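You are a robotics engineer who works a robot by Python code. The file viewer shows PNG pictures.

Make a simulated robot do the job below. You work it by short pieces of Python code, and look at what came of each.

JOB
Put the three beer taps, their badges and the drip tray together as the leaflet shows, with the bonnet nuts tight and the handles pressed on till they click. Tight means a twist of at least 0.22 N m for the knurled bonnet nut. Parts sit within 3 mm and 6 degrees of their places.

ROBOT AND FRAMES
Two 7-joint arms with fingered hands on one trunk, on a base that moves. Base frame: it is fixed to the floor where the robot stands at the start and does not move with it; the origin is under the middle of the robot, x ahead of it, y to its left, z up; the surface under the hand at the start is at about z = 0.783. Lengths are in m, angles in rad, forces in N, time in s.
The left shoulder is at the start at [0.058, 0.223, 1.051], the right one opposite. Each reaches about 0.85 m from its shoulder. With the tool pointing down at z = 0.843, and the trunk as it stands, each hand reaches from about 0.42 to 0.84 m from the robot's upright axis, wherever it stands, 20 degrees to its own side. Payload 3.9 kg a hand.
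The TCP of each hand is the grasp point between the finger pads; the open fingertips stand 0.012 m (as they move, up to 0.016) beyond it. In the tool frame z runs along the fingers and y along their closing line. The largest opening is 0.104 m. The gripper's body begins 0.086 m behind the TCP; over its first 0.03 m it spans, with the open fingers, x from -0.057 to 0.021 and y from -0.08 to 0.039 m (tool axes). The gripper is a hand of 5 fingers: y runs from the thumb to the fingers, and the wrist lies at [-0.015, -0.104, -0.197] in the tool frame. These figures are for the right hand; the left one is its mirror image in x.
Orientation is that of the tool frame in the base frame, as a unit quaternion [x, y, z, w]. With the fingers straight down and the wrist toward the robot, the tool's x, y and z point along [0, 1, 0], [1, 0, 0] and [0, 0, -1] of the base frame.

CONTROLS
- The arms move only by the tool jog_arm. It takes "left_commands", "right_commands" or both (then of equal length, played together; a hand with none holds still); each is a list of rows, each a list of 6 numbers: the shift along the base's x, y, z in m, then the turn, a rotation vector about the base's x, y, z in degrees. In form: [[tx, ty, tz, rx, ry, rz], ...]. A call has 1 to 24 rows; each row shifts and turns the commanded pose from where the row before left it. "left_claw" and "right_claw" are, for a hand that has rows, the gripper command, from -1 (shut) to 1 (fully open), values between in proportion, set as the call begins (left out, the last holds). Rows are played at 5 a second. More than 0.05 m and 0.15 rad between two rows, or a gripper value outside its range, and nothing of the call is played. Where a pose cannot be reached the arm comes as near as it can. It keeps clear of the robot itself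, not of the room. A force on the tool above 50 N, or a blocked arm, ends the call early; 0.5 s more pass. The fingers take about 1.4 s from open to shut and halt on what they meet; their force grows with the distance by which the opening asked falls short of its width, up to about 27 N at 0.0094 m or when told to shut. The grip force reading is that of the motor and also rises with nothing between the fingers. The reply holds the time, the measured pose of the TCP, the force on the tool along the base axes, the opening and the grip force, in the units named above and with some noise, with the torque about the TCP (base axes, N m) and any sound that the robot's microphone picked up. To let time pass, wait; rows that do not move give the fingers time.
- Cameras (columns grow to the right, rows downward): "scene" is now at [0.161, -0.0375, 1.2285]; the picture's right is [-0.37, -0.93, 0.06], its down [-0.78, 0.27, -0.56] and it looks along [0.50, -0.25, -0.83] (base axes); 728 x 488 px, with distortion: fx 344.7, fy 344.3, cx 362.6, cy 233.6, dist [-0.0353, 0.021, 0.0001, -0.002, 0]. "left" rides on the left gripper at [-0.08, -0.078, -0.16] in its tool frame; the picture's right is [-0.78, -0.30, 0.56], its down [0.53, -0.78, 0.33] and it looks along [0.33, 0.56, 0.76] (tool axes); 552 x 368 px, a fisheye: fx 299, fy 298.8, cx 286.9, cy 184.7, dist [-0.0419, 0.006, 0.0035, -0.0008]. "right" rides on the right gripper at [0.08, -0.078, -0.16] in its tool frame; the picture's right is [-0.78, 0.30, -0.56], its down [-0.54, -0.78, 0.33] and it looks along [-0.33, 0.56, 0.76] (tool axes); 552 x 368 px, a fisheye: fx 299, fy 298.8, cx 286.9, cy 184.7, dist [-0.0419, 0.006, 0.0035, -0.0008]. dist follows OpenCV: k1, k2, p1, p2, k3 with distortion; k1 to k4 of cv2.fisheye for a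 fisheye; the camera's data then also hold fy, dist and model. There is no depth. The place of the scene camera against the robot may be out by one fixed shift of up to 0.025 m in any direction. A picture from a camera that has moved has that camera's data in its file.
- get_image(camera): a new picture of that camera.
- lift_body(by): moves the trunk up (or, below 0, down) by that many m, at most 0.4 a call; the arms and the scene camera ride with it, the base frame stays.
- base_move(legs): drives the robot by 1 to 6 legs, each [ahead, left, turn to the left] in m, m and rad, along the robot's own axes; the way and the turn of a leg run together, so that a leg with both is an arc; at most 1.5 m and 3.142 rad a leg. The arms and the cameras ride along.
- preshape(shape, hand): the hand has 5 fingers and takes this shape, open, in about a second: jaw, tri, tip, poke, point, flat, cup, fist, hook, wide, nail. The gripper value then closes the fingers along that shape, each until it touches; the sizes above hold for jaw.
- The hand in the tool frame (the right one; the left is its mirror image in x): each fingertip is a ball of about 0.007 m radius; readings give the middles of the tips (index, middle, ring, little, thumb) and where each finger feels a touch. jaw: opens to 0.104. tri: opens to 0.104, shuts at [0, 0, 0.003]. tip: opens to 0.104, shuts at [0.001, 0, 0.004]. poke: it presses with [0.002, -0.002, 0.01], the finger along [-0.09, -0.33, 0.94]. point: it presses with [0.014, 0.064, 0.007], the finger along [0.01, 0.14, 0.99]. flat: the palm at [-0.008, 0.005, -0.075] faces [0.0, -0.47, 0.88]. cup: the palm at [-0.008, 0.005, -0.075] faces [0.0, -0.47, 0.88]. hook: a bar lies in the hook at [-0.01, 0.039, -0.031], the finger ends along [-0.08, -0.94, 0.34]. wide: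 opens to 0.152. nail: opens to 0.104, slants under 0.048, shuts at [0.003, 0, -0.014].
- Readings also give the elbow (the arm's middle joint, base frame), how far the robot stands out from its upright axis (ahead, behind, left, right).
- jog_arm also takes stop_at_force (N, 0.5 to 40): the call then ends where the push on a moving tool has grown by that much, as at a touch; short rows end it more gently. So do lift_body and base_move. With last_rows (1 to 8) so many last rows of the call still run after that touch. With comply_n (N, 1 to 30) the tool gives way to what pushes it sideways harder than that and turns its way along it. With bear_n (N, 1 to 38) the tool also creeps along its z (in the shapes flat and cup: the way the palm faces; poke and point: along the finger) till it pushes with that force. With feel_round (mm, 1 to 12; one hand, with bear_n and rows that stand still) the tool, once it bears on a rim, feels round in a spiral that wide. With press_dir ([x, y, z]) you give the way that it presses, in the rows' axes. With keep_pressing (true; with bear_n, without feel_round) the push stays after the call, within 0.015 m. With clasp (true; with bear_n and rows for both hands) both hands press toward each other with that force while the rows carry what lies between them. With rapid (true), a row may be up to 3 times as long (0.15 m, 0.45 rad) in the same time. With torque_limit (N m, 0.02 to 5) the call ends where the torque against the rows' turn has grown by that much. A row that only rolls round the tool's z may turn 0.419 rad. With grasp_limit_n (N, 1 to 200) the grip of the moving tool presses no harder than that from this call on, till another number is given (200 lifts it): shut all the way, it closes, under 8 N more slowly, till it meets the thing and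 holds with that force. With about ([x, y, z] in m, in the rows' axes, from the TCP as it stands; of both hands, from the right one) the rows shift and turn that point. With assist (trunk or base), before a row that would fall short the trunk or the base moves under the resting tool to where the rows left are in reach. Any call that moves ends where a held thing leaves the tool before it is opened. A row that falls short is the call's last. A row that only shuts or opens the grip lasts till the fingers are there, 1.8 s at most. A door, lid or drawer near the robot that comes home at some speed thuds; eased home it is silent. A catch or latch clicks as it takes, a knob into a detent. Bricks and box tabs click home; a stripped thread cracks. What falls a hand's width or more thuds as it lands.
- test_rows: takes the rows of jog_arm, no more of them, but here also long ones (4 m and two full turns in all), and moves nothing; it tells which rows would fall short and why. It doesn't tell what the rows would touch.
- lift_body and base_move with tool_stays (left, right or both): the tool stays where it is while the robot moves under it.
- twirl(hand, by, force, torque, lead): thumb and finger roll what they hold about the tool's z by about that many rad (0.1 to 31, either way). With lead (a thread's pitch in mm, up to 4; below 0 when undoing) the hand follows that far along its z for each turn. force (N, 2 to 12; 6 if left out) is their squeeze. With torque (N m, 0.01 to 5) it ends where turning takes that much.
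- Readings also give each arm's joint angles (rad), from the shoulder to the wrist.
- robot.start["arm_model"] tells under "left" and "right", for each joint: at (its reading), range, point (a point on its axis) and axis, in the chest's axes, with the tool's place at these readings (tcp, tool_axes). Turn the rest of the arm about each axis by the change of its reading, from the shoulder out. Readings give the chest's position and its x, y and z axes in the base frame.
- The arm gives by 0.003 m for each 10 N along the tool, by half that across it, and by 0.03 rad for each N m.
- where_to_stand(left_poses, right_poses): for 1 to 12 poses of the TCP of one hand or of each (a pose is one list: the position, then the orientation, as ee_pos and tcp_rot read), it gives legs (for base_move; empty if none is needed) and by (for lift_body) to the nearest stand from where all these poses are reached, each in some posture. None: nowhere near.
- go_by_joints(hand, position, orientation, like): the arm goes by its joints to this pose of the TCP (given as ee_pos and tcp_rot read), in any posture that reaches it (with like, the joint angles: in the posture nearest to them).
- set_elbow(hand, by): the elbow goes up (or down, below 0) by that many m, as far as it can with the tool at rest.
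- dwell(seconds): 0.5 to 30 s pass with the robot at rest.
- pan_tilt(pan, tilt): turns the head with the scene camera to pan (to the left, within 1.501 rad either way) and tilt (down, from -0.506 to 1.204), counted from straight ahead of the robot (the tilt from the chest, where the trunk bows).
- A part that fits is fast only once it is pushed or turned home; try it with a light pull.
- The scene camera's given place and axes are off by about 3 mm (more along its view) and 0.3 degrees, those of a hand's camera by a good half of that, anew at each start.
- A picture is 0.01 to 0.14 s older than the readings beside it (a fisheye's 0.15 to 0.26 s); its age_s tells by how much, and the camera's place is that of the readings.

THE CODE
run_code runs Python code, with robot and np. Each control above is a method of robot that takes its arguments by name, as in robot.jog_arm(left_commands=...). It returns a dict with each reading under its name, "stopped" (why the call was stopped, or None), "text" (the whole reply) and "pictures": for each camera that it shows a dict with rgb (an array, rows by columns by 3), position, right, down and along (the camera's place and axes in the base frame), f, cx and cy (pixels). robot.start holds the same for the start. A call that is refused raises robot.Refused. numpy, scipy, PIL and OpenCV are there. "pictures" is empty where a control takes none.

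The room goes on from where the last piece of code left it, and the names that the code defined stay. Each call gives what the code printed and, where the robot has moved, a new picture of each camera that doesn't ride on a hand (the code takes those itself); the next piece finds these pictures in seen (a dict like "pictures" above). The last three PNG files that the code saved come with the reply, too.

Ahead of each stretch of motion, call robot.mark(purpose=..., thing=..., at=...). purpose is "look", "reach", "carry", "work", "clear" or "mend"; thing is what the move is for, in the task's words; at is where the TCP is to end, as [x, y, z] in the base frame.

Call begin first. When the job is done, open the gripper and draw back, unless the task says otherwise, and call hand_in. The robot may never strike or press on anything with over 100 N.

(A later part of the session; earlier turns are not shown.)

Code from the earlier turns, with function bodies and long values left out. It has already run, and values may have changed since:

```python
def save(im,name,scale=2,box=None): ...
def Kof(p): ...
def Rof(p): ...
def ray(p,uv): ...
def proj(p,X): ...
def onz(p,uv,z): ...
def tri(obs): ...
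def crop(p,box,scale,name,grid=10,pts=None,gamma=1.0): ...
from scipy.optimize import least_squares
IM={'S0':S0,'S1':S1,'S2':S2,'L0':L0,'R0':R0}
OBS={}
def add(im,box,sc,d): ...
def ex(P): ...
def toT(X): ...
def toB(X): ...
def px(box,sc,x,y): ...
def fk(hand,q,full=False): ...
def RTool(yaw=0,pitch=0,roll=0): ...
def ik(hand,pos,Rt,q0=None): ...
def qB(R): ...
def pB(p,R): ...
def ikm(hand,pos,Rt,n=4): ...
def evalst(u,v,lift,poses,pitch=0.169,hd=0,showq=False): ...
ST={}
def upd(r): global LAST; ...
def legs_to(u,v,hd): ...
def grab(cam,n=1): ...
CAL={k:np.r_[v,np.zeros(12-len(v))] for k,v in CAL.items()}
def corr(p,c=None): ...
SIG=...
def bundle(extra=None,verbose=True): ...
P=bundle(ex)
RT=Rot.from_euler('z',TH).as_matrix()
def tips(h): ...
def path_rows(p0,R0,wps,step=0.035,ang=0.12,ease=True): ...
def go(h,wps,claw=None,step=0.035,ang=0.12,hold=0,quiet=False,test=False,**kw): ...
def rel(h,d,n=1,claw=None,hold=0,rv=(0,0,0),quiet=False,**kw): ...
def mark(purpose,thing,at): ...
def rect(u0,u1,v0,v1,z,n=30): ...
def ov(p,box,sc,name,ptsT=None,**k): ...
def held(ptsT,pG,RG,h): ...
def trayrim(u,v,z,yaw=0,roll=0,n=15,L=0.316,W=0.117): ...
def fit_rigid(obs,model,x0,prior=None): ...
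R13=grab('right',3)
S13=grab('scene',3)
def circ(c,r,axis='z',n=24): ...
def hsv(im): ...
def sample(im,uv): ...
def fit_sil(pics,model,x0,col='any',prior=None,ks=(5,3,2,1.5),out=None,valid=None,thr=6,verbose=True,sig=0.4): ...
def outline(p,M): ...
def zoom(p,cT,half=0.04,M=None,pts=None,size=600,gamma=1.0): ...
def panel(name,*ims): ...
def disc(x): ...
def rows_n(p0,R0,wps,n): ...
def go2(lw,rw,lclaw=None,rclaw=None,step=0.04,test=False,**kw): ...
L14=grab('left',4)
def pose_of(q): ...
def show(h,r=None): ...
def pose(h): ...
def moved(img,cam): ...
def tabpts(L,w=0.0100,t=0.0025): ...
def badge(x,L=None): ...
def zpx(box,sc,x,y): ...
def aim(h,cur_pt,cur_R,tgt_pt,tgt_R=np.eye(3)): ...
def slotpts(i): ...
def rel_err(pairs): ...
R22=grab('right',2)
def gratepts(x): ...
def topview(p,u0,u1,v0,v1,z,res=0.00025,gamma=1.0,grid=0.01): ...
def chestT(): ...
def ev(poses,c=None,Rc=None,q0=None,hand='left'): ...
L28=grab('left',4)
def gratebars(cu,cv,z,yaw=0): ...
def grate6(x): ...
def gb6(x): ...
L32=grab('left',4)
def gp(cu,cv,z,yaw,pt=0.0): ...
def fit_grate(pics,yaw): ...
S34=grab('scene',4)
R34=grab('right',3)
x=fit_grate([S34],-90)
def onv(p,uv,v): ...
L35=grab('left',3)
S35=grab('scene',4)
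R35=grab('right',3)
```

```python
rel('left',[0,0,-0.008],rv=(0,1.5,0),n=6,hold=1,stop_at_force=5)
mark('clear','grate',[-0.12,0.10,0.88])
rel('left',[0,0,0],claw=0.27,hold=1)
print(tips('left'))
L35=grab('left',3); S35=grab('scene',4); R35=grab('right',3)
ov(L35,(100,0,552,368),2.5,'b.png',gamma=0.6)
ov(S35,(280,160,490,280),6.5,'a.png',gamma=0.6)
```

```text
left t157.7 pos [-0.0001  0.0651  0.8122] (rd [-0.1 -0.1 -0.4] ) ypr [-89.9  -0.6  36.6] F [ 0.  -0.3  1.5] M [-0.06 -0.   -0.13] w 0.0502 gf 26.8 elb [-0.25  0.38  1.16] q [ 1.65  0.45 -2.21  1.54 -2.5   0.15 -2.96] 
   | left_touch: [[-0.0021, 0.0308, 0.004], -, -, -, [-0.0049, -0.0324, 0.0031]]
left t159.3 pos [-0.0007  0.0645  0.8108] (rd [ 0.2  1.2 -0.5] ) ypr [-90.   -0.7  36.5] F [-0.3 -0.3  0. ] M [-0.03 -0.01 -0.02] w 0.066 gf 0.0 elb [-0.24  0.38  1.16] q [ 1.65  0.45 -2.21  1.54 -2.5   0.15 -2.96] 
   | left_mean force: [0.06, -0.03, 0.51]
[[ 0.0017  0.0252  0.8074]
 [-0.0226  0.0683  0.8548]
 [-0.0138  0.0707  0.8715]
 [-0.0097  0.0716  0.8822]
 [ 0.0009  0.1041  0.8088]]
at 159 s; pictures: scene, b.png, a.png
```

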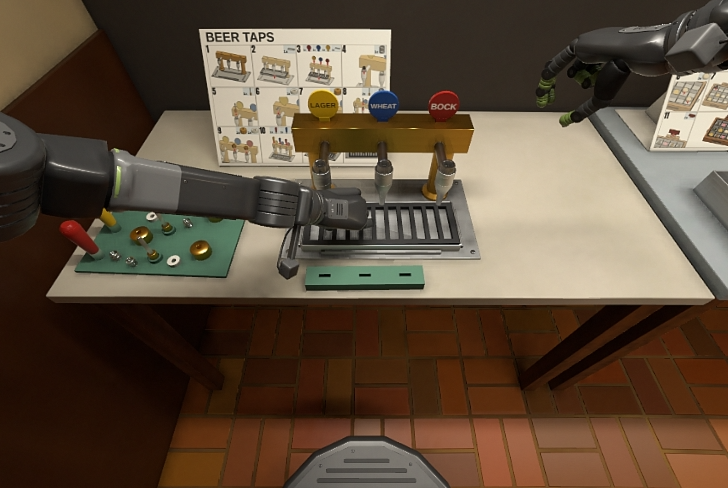

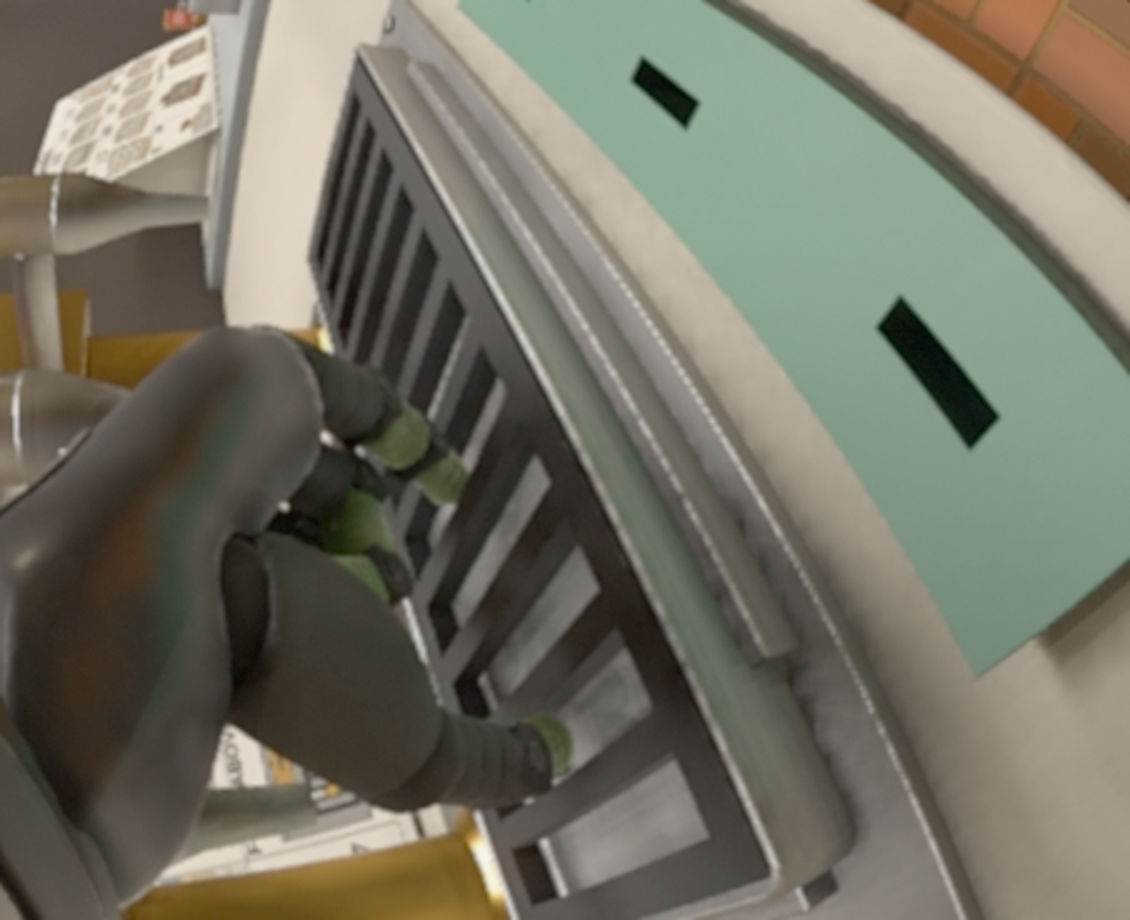

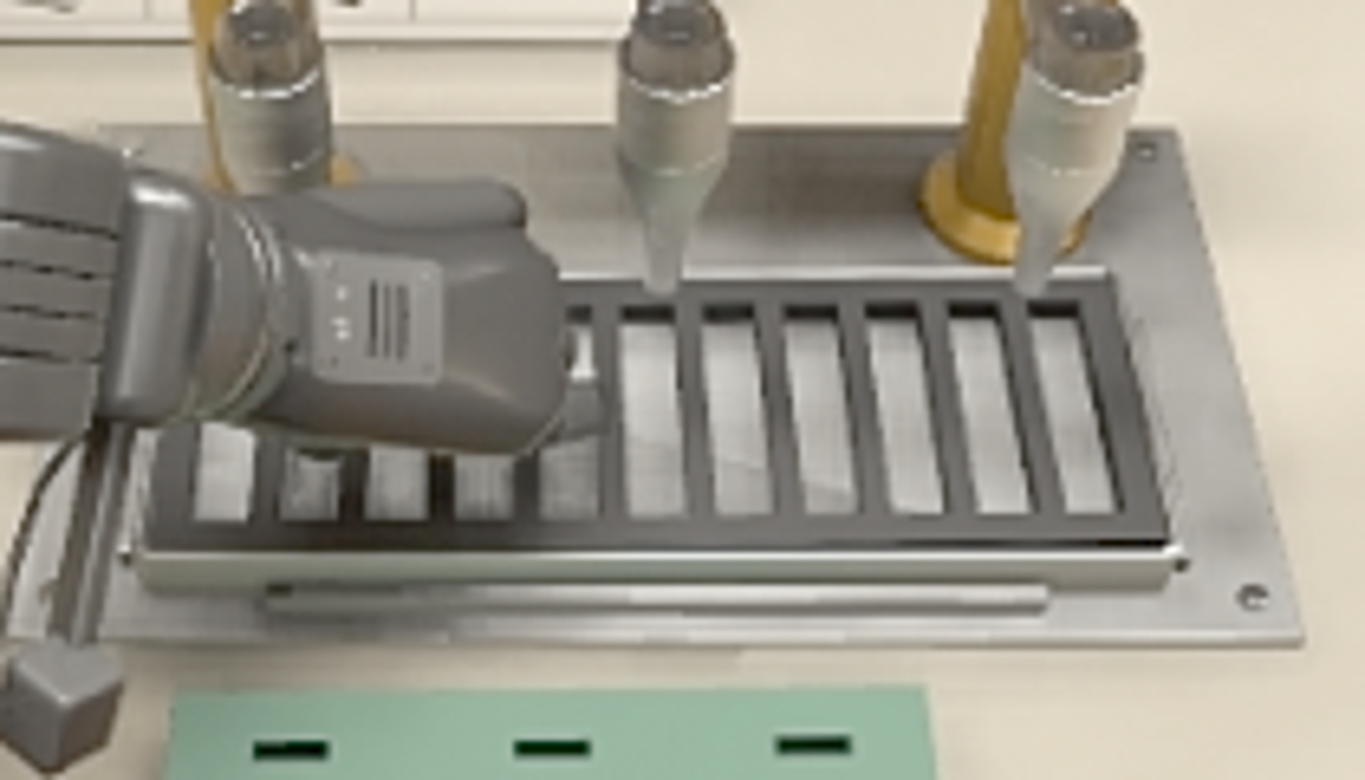

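```python
R35=grab('right',6)
panel('c.png',crop(R35,(80,200,200,310),6,None,grid=0,gamma=0.8),crop(S35,(420,190,480,256),10,None,grid=0,gamma=0.6))
```

```text
at 159 s; pictures: c.png
```

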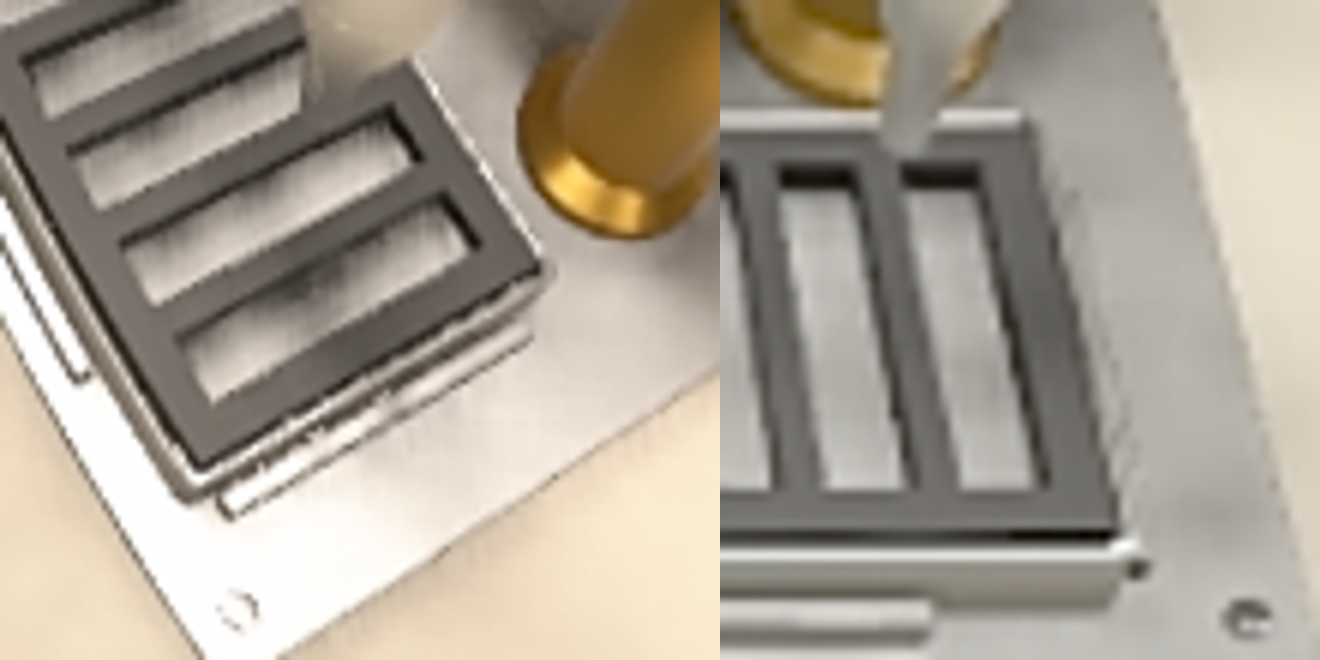

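```python
wps=[([-0.018,0.065,0.832],RTool(-90,0,37)),([-0.08,0.075,0.86],RTool(-82,0,35)),([-0.11,0.20,0.92],RTool(-45,0,20)),([-0.04,0.36,0.90],RTool(-10,0,0))]
go('left',wps,test=True)
go('left',wps[:1],step=0.012,quiet=True)
go('left',wps[1:],step=0.04,ang=0.14,hold=2,claw=-0.4)
L36=grab('left',6); S36=grab('scene',6); R36=grab('right',6)
ov(L36,(0,0,552,368),2.5,'b.png',np.vstack([tips('left'),[toT(P[k]) for k in P]]))
ov(S36,(280,160,490,280),6.5,'a.png',gamma=0.6)
ov(R36,(0,60,200,310),4,'c.png',gamma=0.8)
```

```text
16 every row is in reach
left fingertips at the last pose, as now bent (base frame): [[0.554, 0.015, 0.895], [0.523, 0.046, 0.947], [0.529, 0.061, 0.955], [0.534, 0.071, 0.961], [0.488, 0.058, 0.896]]
left t164.2 pos [-0.0402  0.3606  0.8992] (rd [-0.2 -0.  -0.7] ) ypr [-9.7  0.2  0.1] F [ 1.  -0.1  0.6] M [-0.02 -0.03 -0.03] w 0.0287 gf 0.1 elb [-0.4   0.54  1.17] q [ 1.69  1.16 -1.87  1.75 -1.94  0.76 -2.54] 
   | left_mean force: [0.22, -0.09, 0.21]
at 164 s; pictures: scene, b.png, a.png, c.png
```

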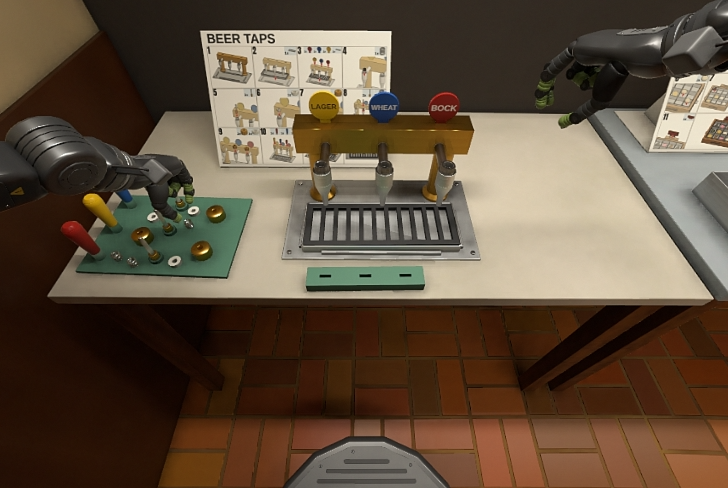

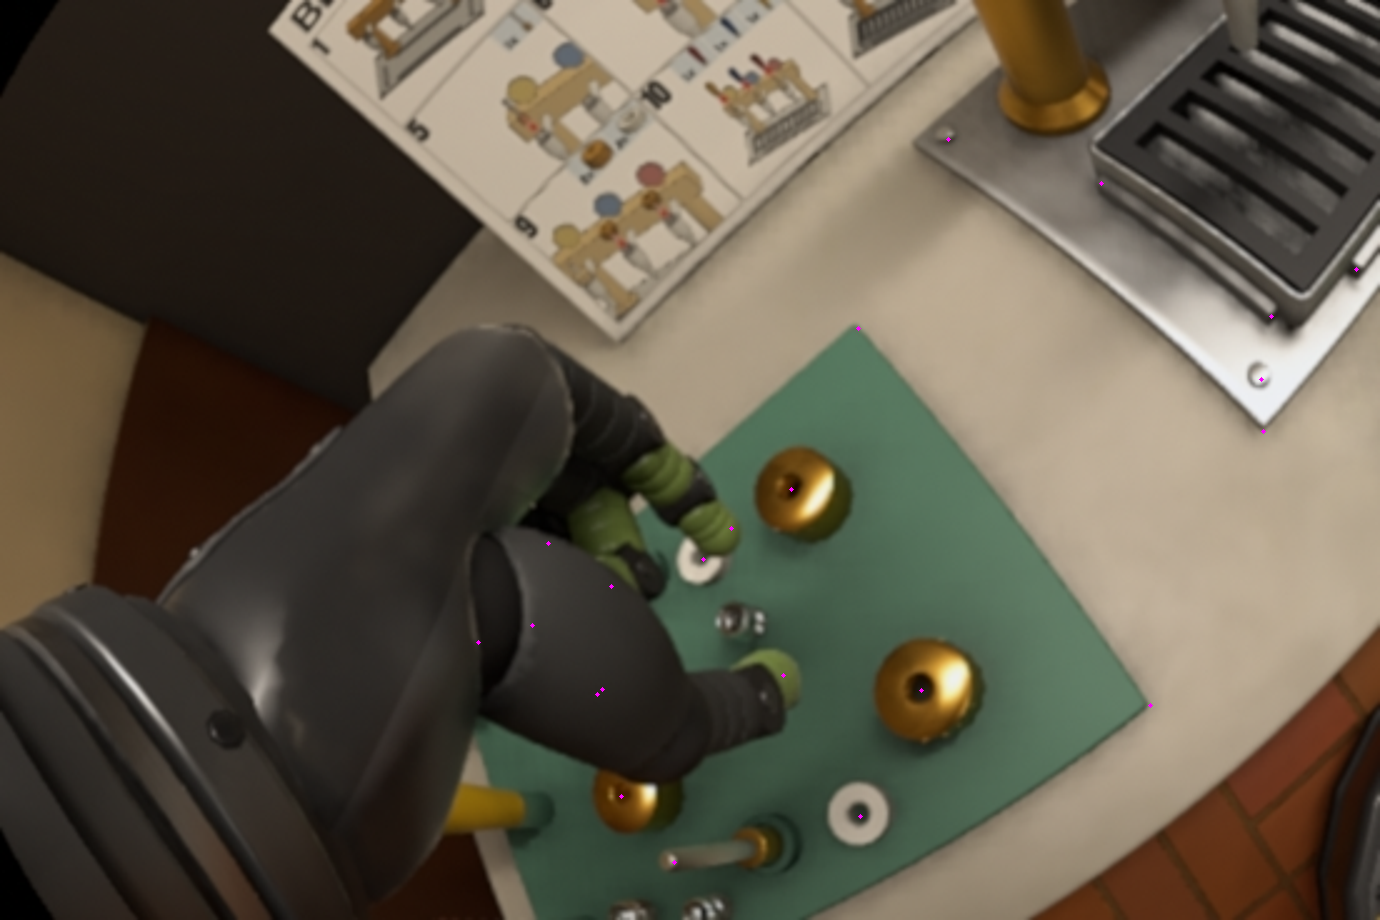

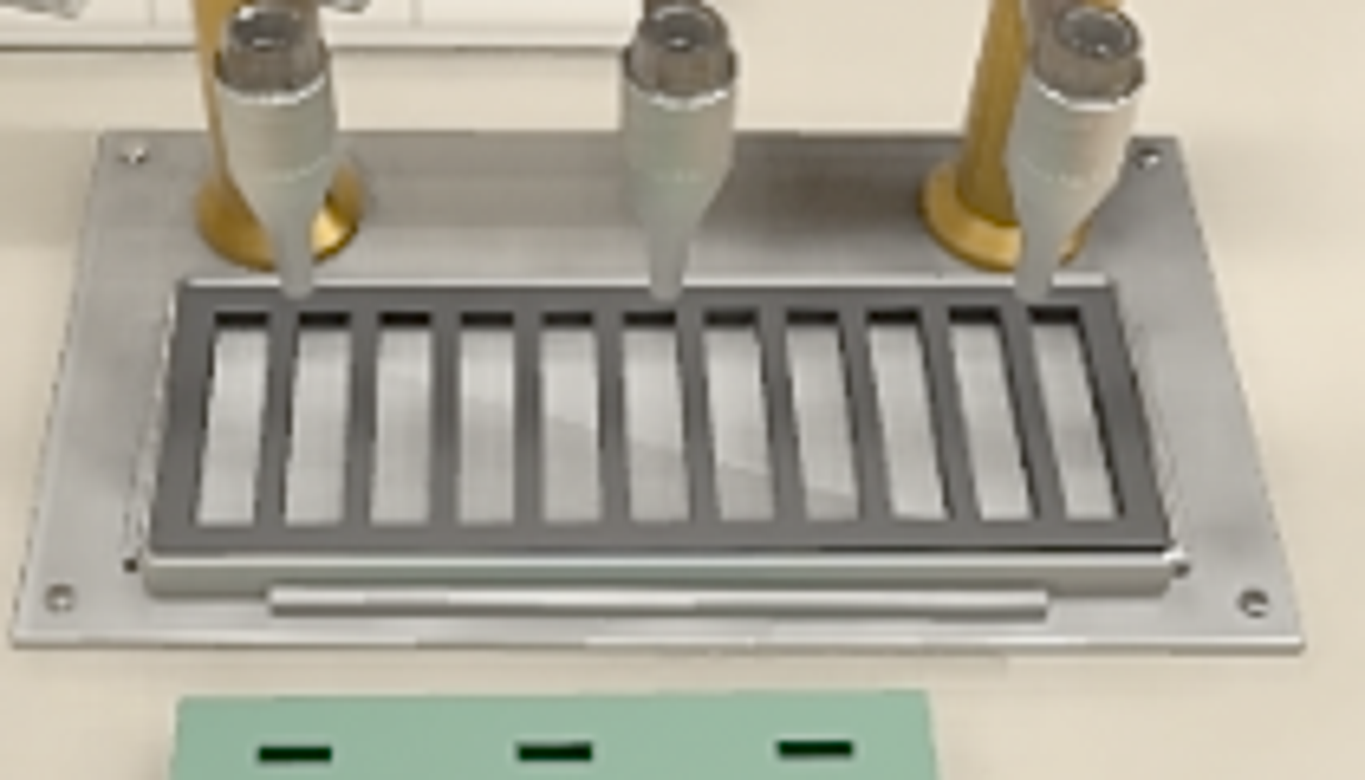

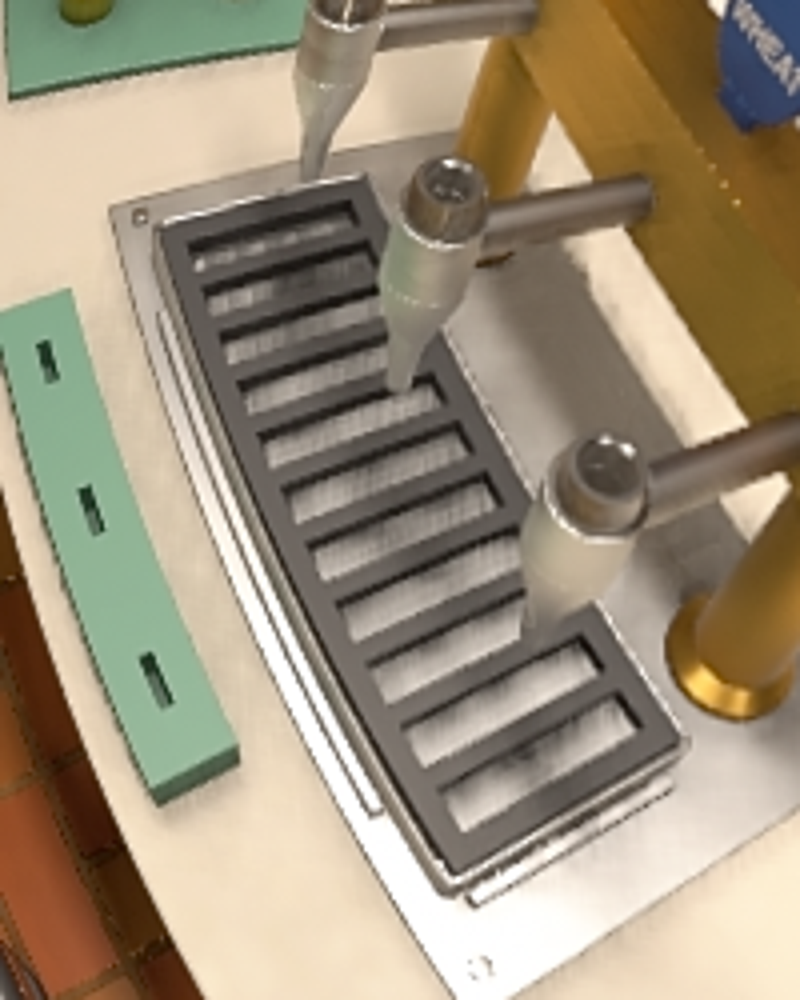

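```python
def tips_of(q):
    p,R=pose_of(q); return p+np.array(q['st'][q['cam']+'_fingertips'])@R.T
CAL0={k:v.copy() for k,v in CAL.items()}
CAL['left']=np.zeros(12); CAL['right']=np.zeros(12)
def sph(c,r):
    t=np.linspace(0,np.pi,13)[1:-1]; return np.vstack([circ(np.array(c)+[0,0,r*np.cos(a)],r*np.sin(a)) for a in t]+[np.array(c)+[[0,0,r],[0,0,-r]]])
ims=[]
for q in (L36,L28,R36,R22):
    t=tips_of(q)
    ims.append(np.vstack([zoom(q,t[0],0.018,[sph(t[0],0.006)],pts=t,size=350,gamma=0.6),zoom(q,t[4],0.018,[sph(t[4],0.007)],pts=t,size=350,gamma=0.6)]))
panel('a.png',*ims)
CAL={k:v.copy() for k,v in CAL0.items()}
crop(L36,(220,30,530,368),4,'b.png',grid=0)
crop(L32,(300,0,552,368),3.5,'c.png',grid=0)
```

```text
at 164 s; pictures: a.png, b.png, c.png
```

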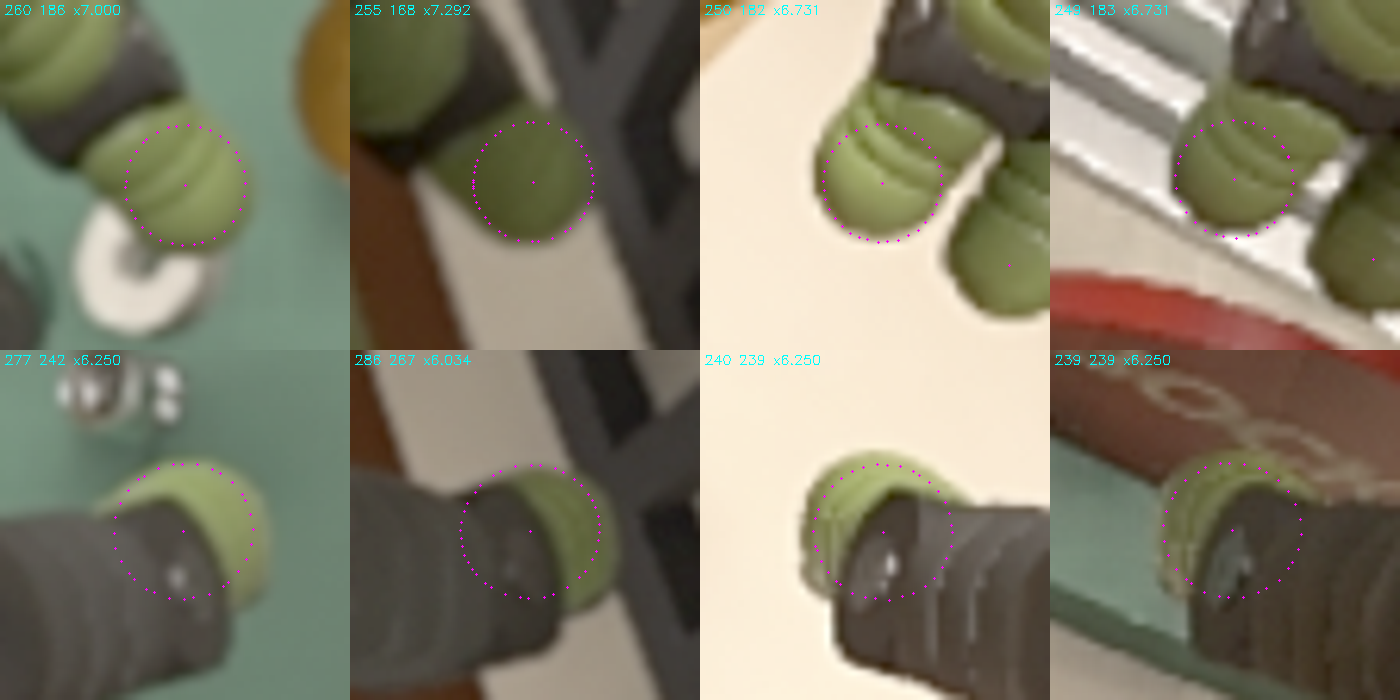

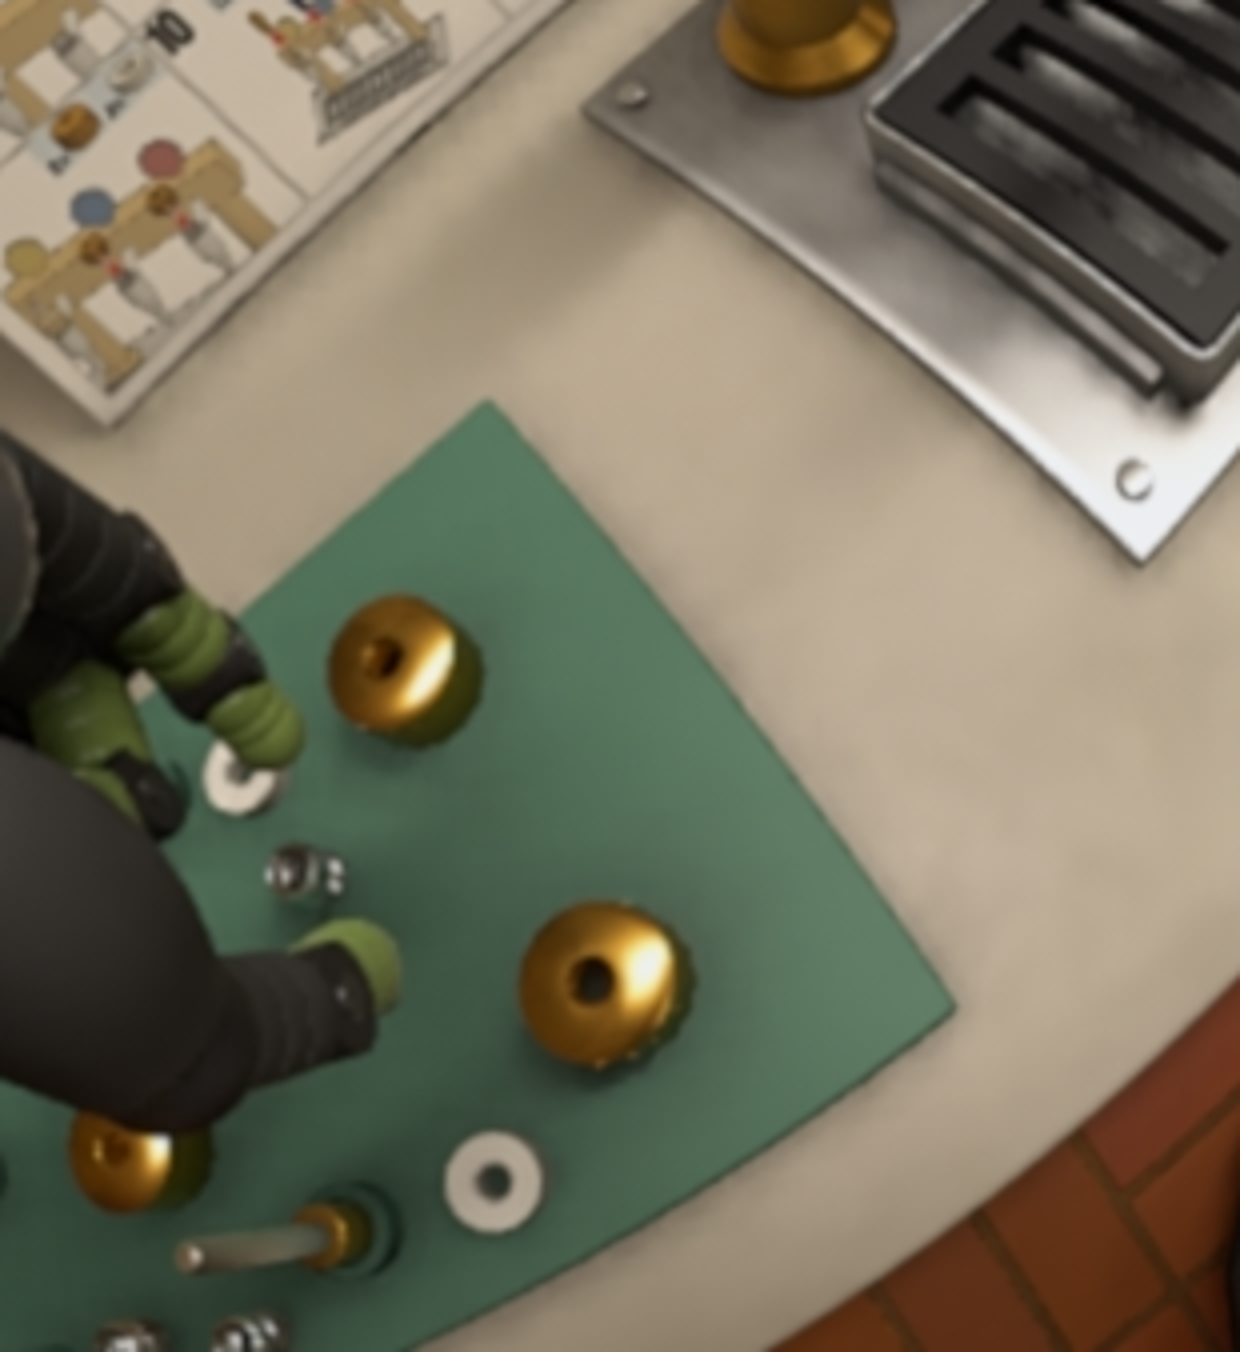

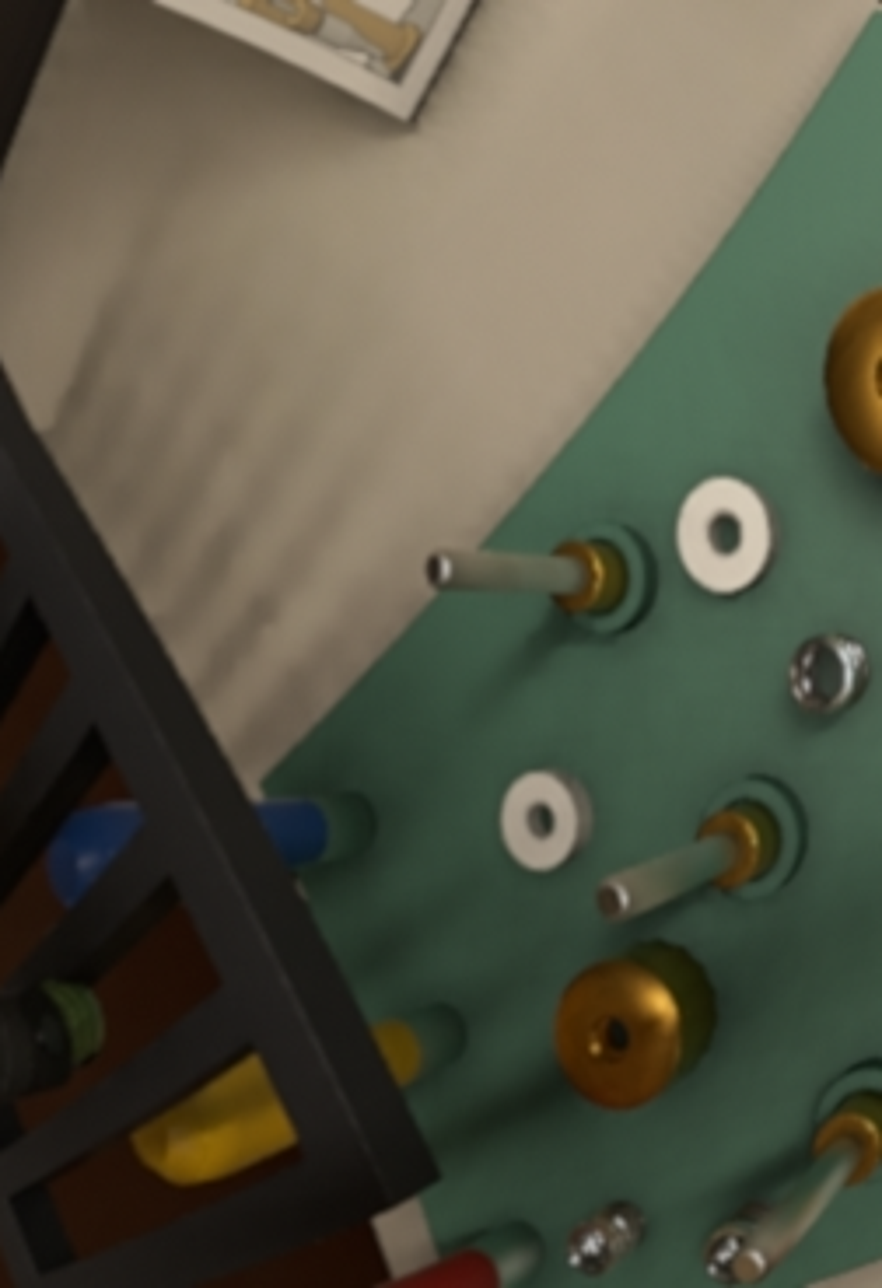

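```python
crop(R36,(0,0,280,330),4,'a.png',grid=0,gamma=0.8)
crop(S36,(55,85,500,300),3.2,'b.png',grid=0,gamma=0.8)
crop(S36,(60,160,260,285),7,'c.png',grid=0,gamma=0.8)
```

```text
at 164 s; pictures: a.png, b.png, c.png
```

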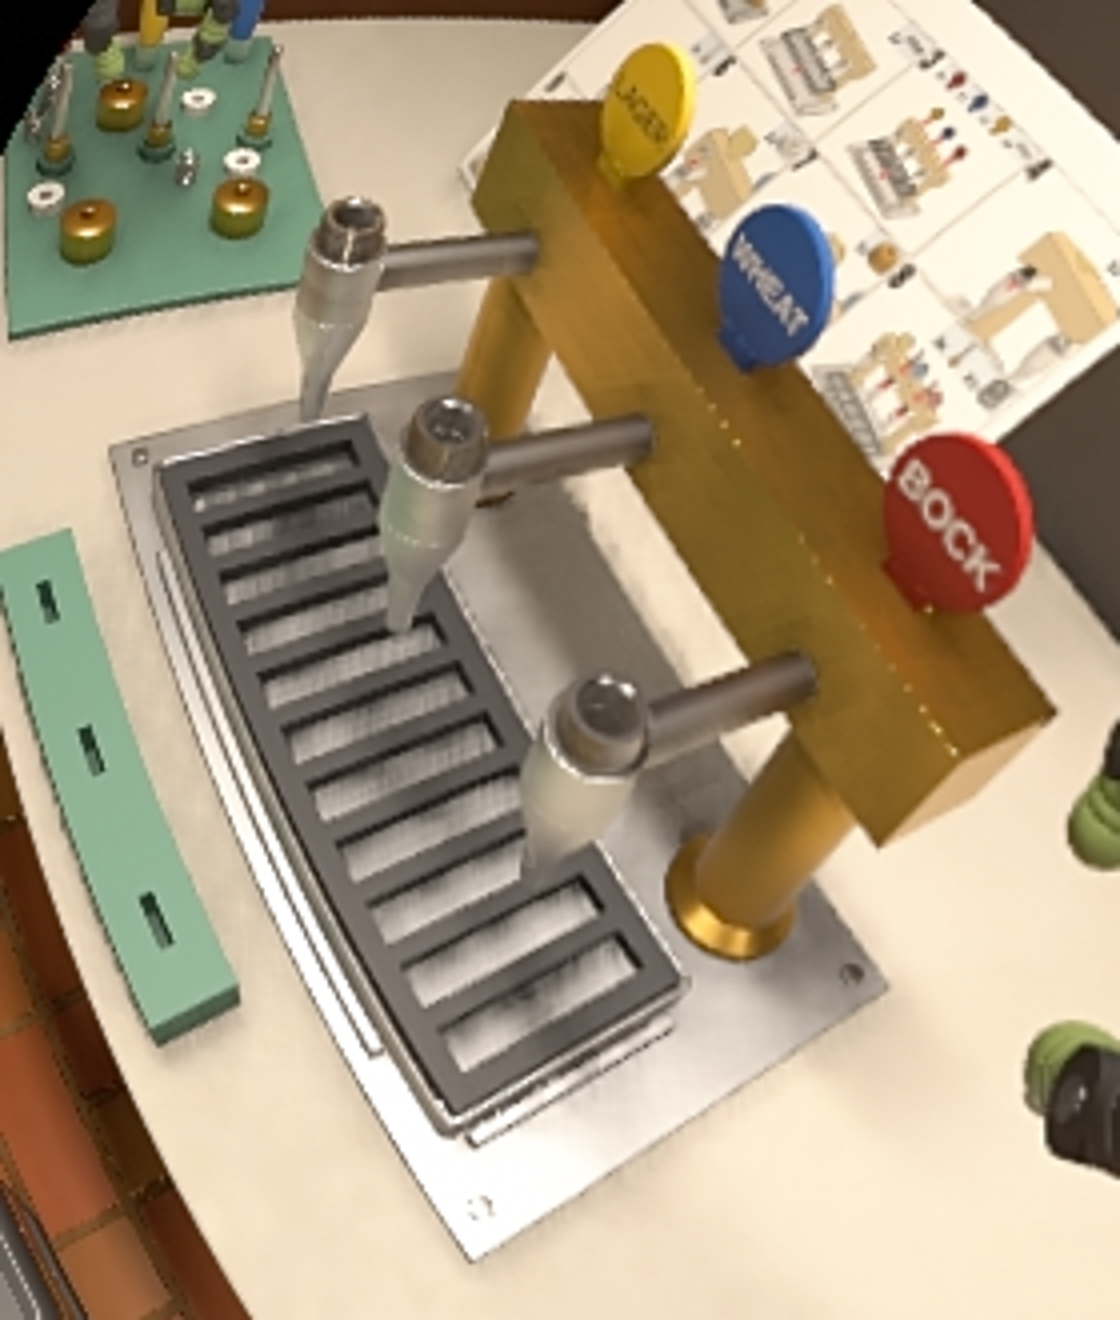

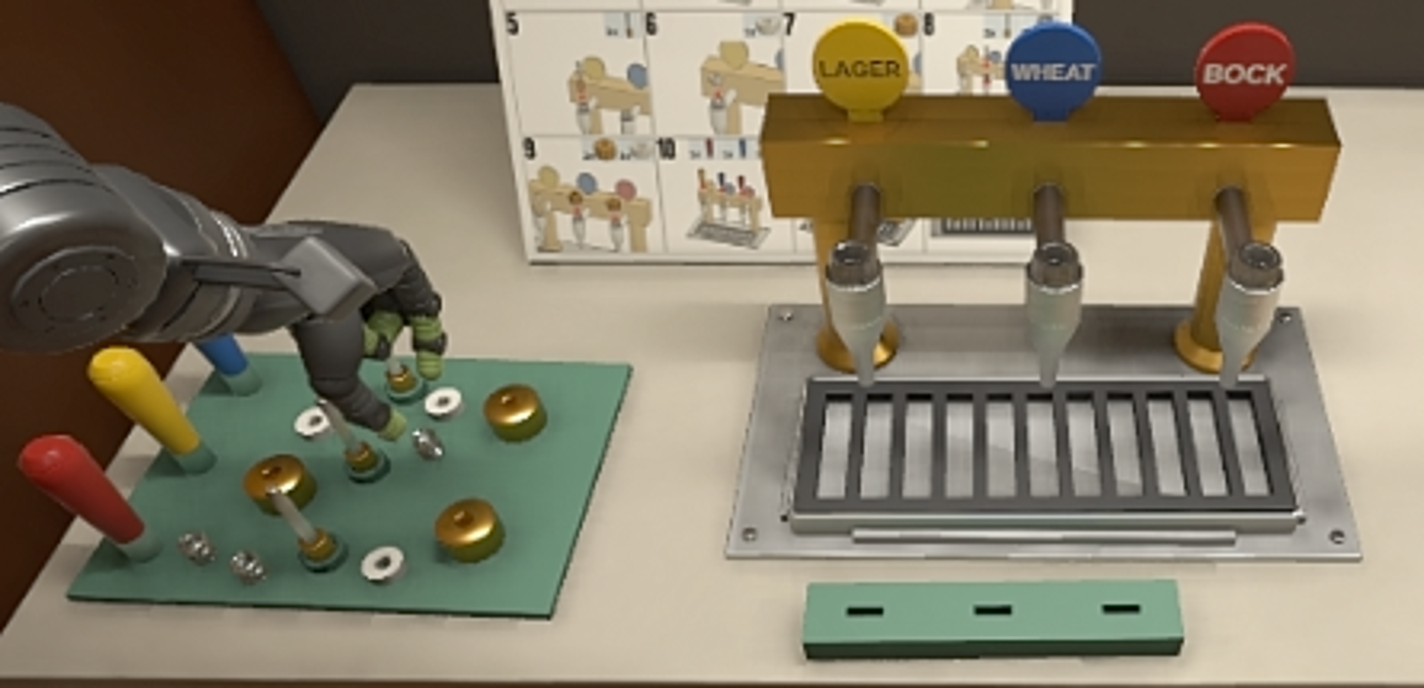

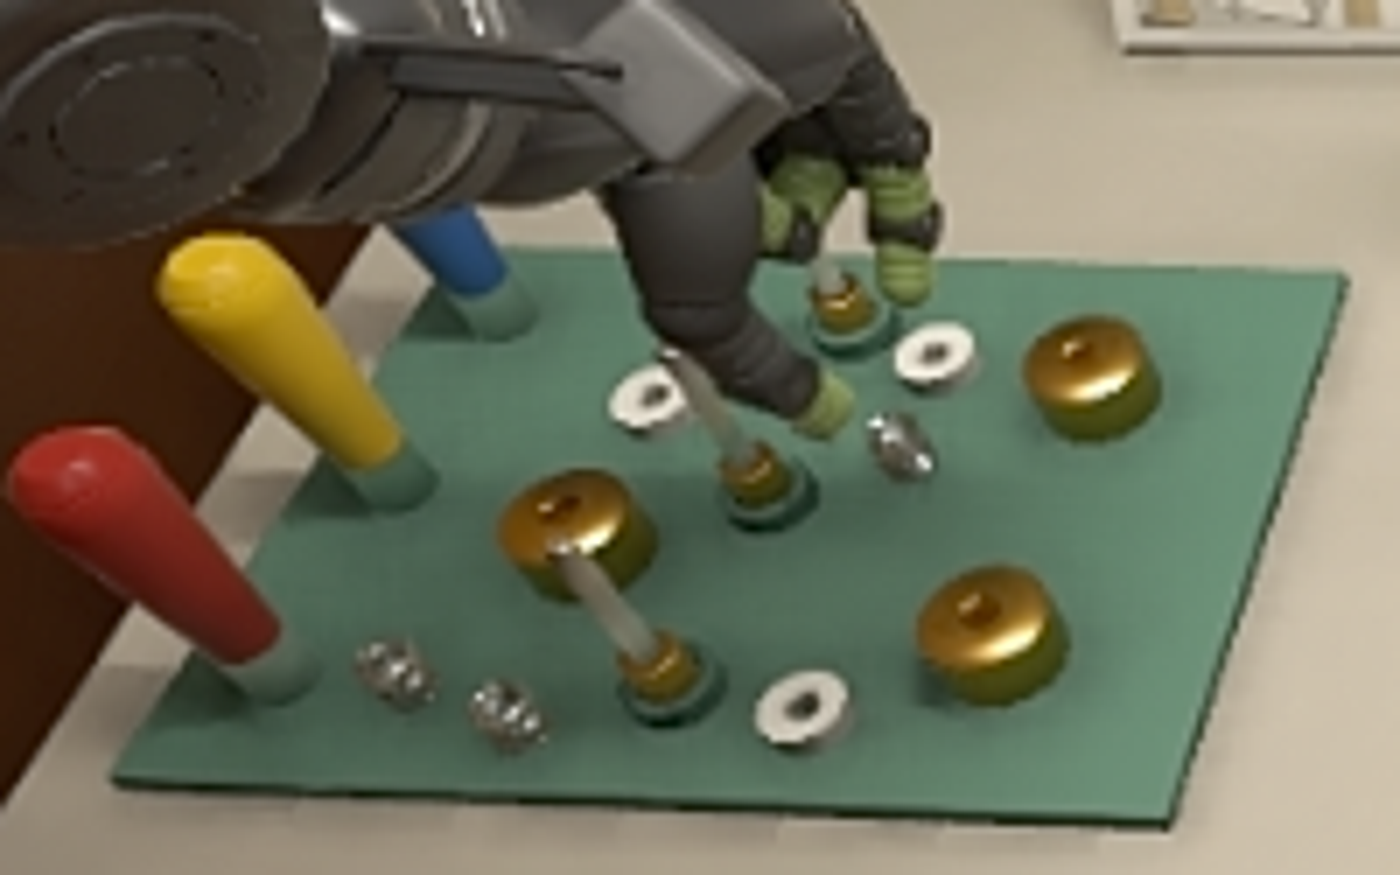

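```python
IM.update(L36=L36,L32=L32,R36=R36,S36=S36,S13=S13,R13=R13,L14=L14)
add('L36',(220,30),4,dict(nB=(383,657),nC=(592,980),wC=(494,1181),st3=(190,1256),mBR=(488,398),mFR=(957,1008),scBL=(631,94),scFL=(1134,480),pFL=(1142,564),nA=(116,1152)))
add('L32',(300,0),3.5,dict(wB=(725,535),wA=(540,820),st1=(438,569),st2=(614,899),nA=(610,1038),st3=(748,1265)))
add('R36',(0,0),4,dict(t1=(357,213),t2=(449,421),t3=(604,704),scFL=(139,457),scFR=(481,1207),scBR=(851,974),pFR=(474,1262),pFL=(109,445),cBR=(1055,712),hFR=(153,1028),wA=(198,99),wB=(241,160),wC=(45,195),nB=(241,190),nC=(88,211),nA=(120,89),mFR=(9,332),st1=(277,48),st2=(171,56)))
add('S36',(55,85),3.2,dict(t1=(851,254),t2=(1055,256),t3=(1259,258),scFL=(749,534),scFR=(1337,537),scBL=(786,316),scBR=(1286,319),pFL=(727,556),pFR=(1361,559),cBL=(768,94),cBR=(1326,99),cFR=(1342,145),hFL=(803,642),hFR=(1184,637)))
add('S36',(60,160),7,dict(wA=(655,398),wB=(934,353),wC=(802,707),nA=(561,508),nB=(1079,347),nC=(980,605),st3=(563,552),st2=(675,357),mBR=(1348,275),mFR=(1170,819),mFL=(111,773)))
add('S13',(200,100),4,dict(sl1=(474,208),sl2=(733,208),sl3=(993,209),t1=(452,416),t2=(741,416),t3=(1030,417),scFL=(315,780),scFR=(1132,779),scBL=(372,450),pFL=(284,811),pFR=(1166,812),cBL=(341,171),cBR=(1119,175),cFR=(1144,248),hFL=(388,936),hFR=(920,936),mBR=(160,526),mFR=(39,902)))
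add('R13',(0,0),2.5,dict(scFL=(23,137),scFR=(661,578),scBR=(777,282),pFR=(672,623),hFR=(346,605)))
for k in [k for k in OBS if k[1].startswith(('tr','r'))]: del OBS[k]
zc={'left':np.zeros(12),'right':np.zeros(12)}
TIPOBS=[]
for q,d in ((L36,(0.3,0.3)),(L28,(0,0.3)),(R36,(-0.6,-0.6)),(R22,(-0.3,-1.0))):
    X=toB(tips_of(q)[0]); TIPOBS.append((q,X,proj(corr(q,np.zeros(12)),X)+d))
def bundle2(extra=None,verbose=True):
    names=sorted({k for (_,k) in OBS if sum(1 for (i,kk) in OBS if kk==k)>=2})
    X0=np.array([tri([(corr(IM[i]),uv) for (i,kk),uv in OBS.items() if kk==k])[0] for k in names])
    cams=['scene','left','right']; ims=sorted({i for (i,_) in OBS}); ni=len(ims)
    KS={i:[k for (ii,k) in OBS if ii==i and k in names] for i in ims}
    IDX={i:[names.index(k) for k in KS[i]] for i in ims}; UV={i:np.array([OBS[(i,k)] for k in KS[i]]) for i in ims}
    sg=np.r_[[0.0007]*3,[np.radians(0.07)]*3]
    def cam(x,n):
        i=ims[n]; c=x[12*cams.index(IM[i]['cam']):][:12].copy(); d=x[36+6*n:42+6*n]; c[9:12]+=d[:3]; c[3:6]+=d[3:]; return corr(IM[i],c)
    def f(x):
        X=x[36+6*ni:].reshape(-1,3); res=[]
        for n,i in enumerate(ims):
            res.append(((proj(cam(x,n),X[IDX[i]]).reshape(-1,2)-UV[i])/0.4).ravel()); res.append(x[36+6*n:42+6*n]/sg)
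        for j,c in enumerate(cams): res.append(x[12*j:12*j+12]/SIG[c])
        for q,Xt,uv in TIPOBS: res.append((proj(corr(q,x[12*cams.index(q['cam']):][:12]),Xt)-uv)/0.5)
        n=ims.index('L36'); res.append((proj(cam(x,ims.index('S36')),toB(tips_of(L36)[0])+x[36+6*n:39+6*n])-px((60,160),7,905,281))/0.5)
        if extra: res.append(np.array(extra(dict(zip(names,X)))))
        return np.concatenate(res)
    s=least_squares(f,np.r_[np.concatenate([CAL[c] for c in cams]),np.zeros(6*ni),X0.ravel()],loss='soft_l1',x_scale=0.001,max_nfev=20)
    for i,c in enumerate(cams): CAL[c]=s.x[12*i:12*i+12]
    P=dict(zip(names,s.x[36+6*ni:].reshape(-1,3)))
    print('cost',s.cost,len(s.fun))
    for c in cams: print(c,CAL[c][:3]*1000,np.degrees(CAL[c][3:6]),CAL[c][6:]*1000)
    for n,i in enumerate(ims):
        e=proj(cam(s.x,n),np.array([P[k] for k in KS[i]]))-UV[i]
        print(i,np.round(s.x[36+6*n:39+6*n]@RT*1000,1),np.round(np.degrees(s.x[39+6*n:42+6*n]),2),'rms %.2f'%np.sqrt((e**2).mean()))
    for k in names: print(k,toT(P[k]))
    return P
P2=bundle2(ex)
```

```text
cost 106.43048551310417 547
scene [ 0.1858  0.8869 -2.525 ] [-0.2396  0.1232 -0.2049] [ 0.2842  1.1926  4.2131  7.5607 12.7277  4.2131]
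left [ 0.0647 -0.6666  3.1249] [-0.184 -0.046  0.214] [ 0.      0.     -0.0001  0.      0.     -0.0001]
right [0.0755 0.5492 2.7755] [-0.0855  0.0658  0.1532] [-0.      0.0001  0.      0.      0.0001  0.    ]
L0 [0. 0. 0.] [-0.    0.   -0.01] rms 0.32
L3 [0.  0.6 0.4] [ 0.02 -0.    0.01] rms 0.28
L32 [-0.1 -0.4 -0.2] [-0.02 -0.01 -0.01] rms 0.21
L36 [ 0.   0.3 -0.3] [-0.03  0.01  0.03] rms 0.35
R0 [-0.7 -0.5 -0.2] [-0.02 -0.01 -0.02] rms 0.27
R13 [ 0.1 -0.7  0.4] [ 0.03 -0.01 -0.03] rms 0.49
R3 [-0.2  0.   0.7] [-0.01 -0.01  0.01] rms 0.33
R36 [ 1.7  0.8 -0.6] [-0.03  0.06  0.07] rms 0.43
S0 [ 0.1 -0.1  0.3] [0.02 0.01 0.04] rms 0.24
S13 [-0.2 -0.  -0.2] [-0.01 -0.02  0.  ] rms 0.22
S2 [ 0.   0.1 -0.1] [-0.01  0.03 -0.05] rms 0.34
S3 [-0.1  0.1 -0.1] [-0.04  0.01  0.02] rms 0.32
S36 [ 0.2 -0.   0.1] [ 0.01 -0.02 -0.02] rms 0.41
cBL [0.135  0.1673 0.9777]
cBR [ 0.1335 -0.1707  0.9782]
cFR [ 0.0835 -0.1694  0.9797]
hFL [-0.1381  0.1412  0.8011]
hFR [-0.1388 -0.0784  0.8028]
mBR [0.0895 0.2883 0.7889]
mFL [-0.1058  0.5946  0.7889]
mFR [-0.1183  0.2957  0.7889]
nA [-0.0298  0.4876  0.8124]
nB [0.0316 0.352  0.8143]
nC [-0.0658  0.3537  0.8149]
pFL [-0.074  0.197  0.787]
pFR [-0.0743 -0.2006  0.7869]
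scBL [0.1394 0.1838 0.7904]
scBR [ 0.1391 -0.1874  0.7904]
scFL [-0.0599  0.1839  0.7903]
scFR [-0.0598 -0.1871  0.7903]
sl1 [0.1097 0.1077 0.979 ]
sl2 [ 0.1097 -0.0017  0.979 ]
sl3 [ 0.1096 -0.1116  0.9791]
st1 [0.0607 0.4385 0.8594]
st2 [-0.0086  0.442   0.8573]
st3 [-0.0785  0.4443  0.8585]
t1 [0.0005 0.1082 0.9667]
t2 [ 0.0001 -0.0016  0.9668]
t3 [ 0.     -0.1114  0.967 ]
wA [0.027  0.489  0.7976]
wB [0.0446 0.4066 0.7987]
wC [-0.0879  0.403   0.7982]
at 164 s; pictures: none, as the robot has not moved
```

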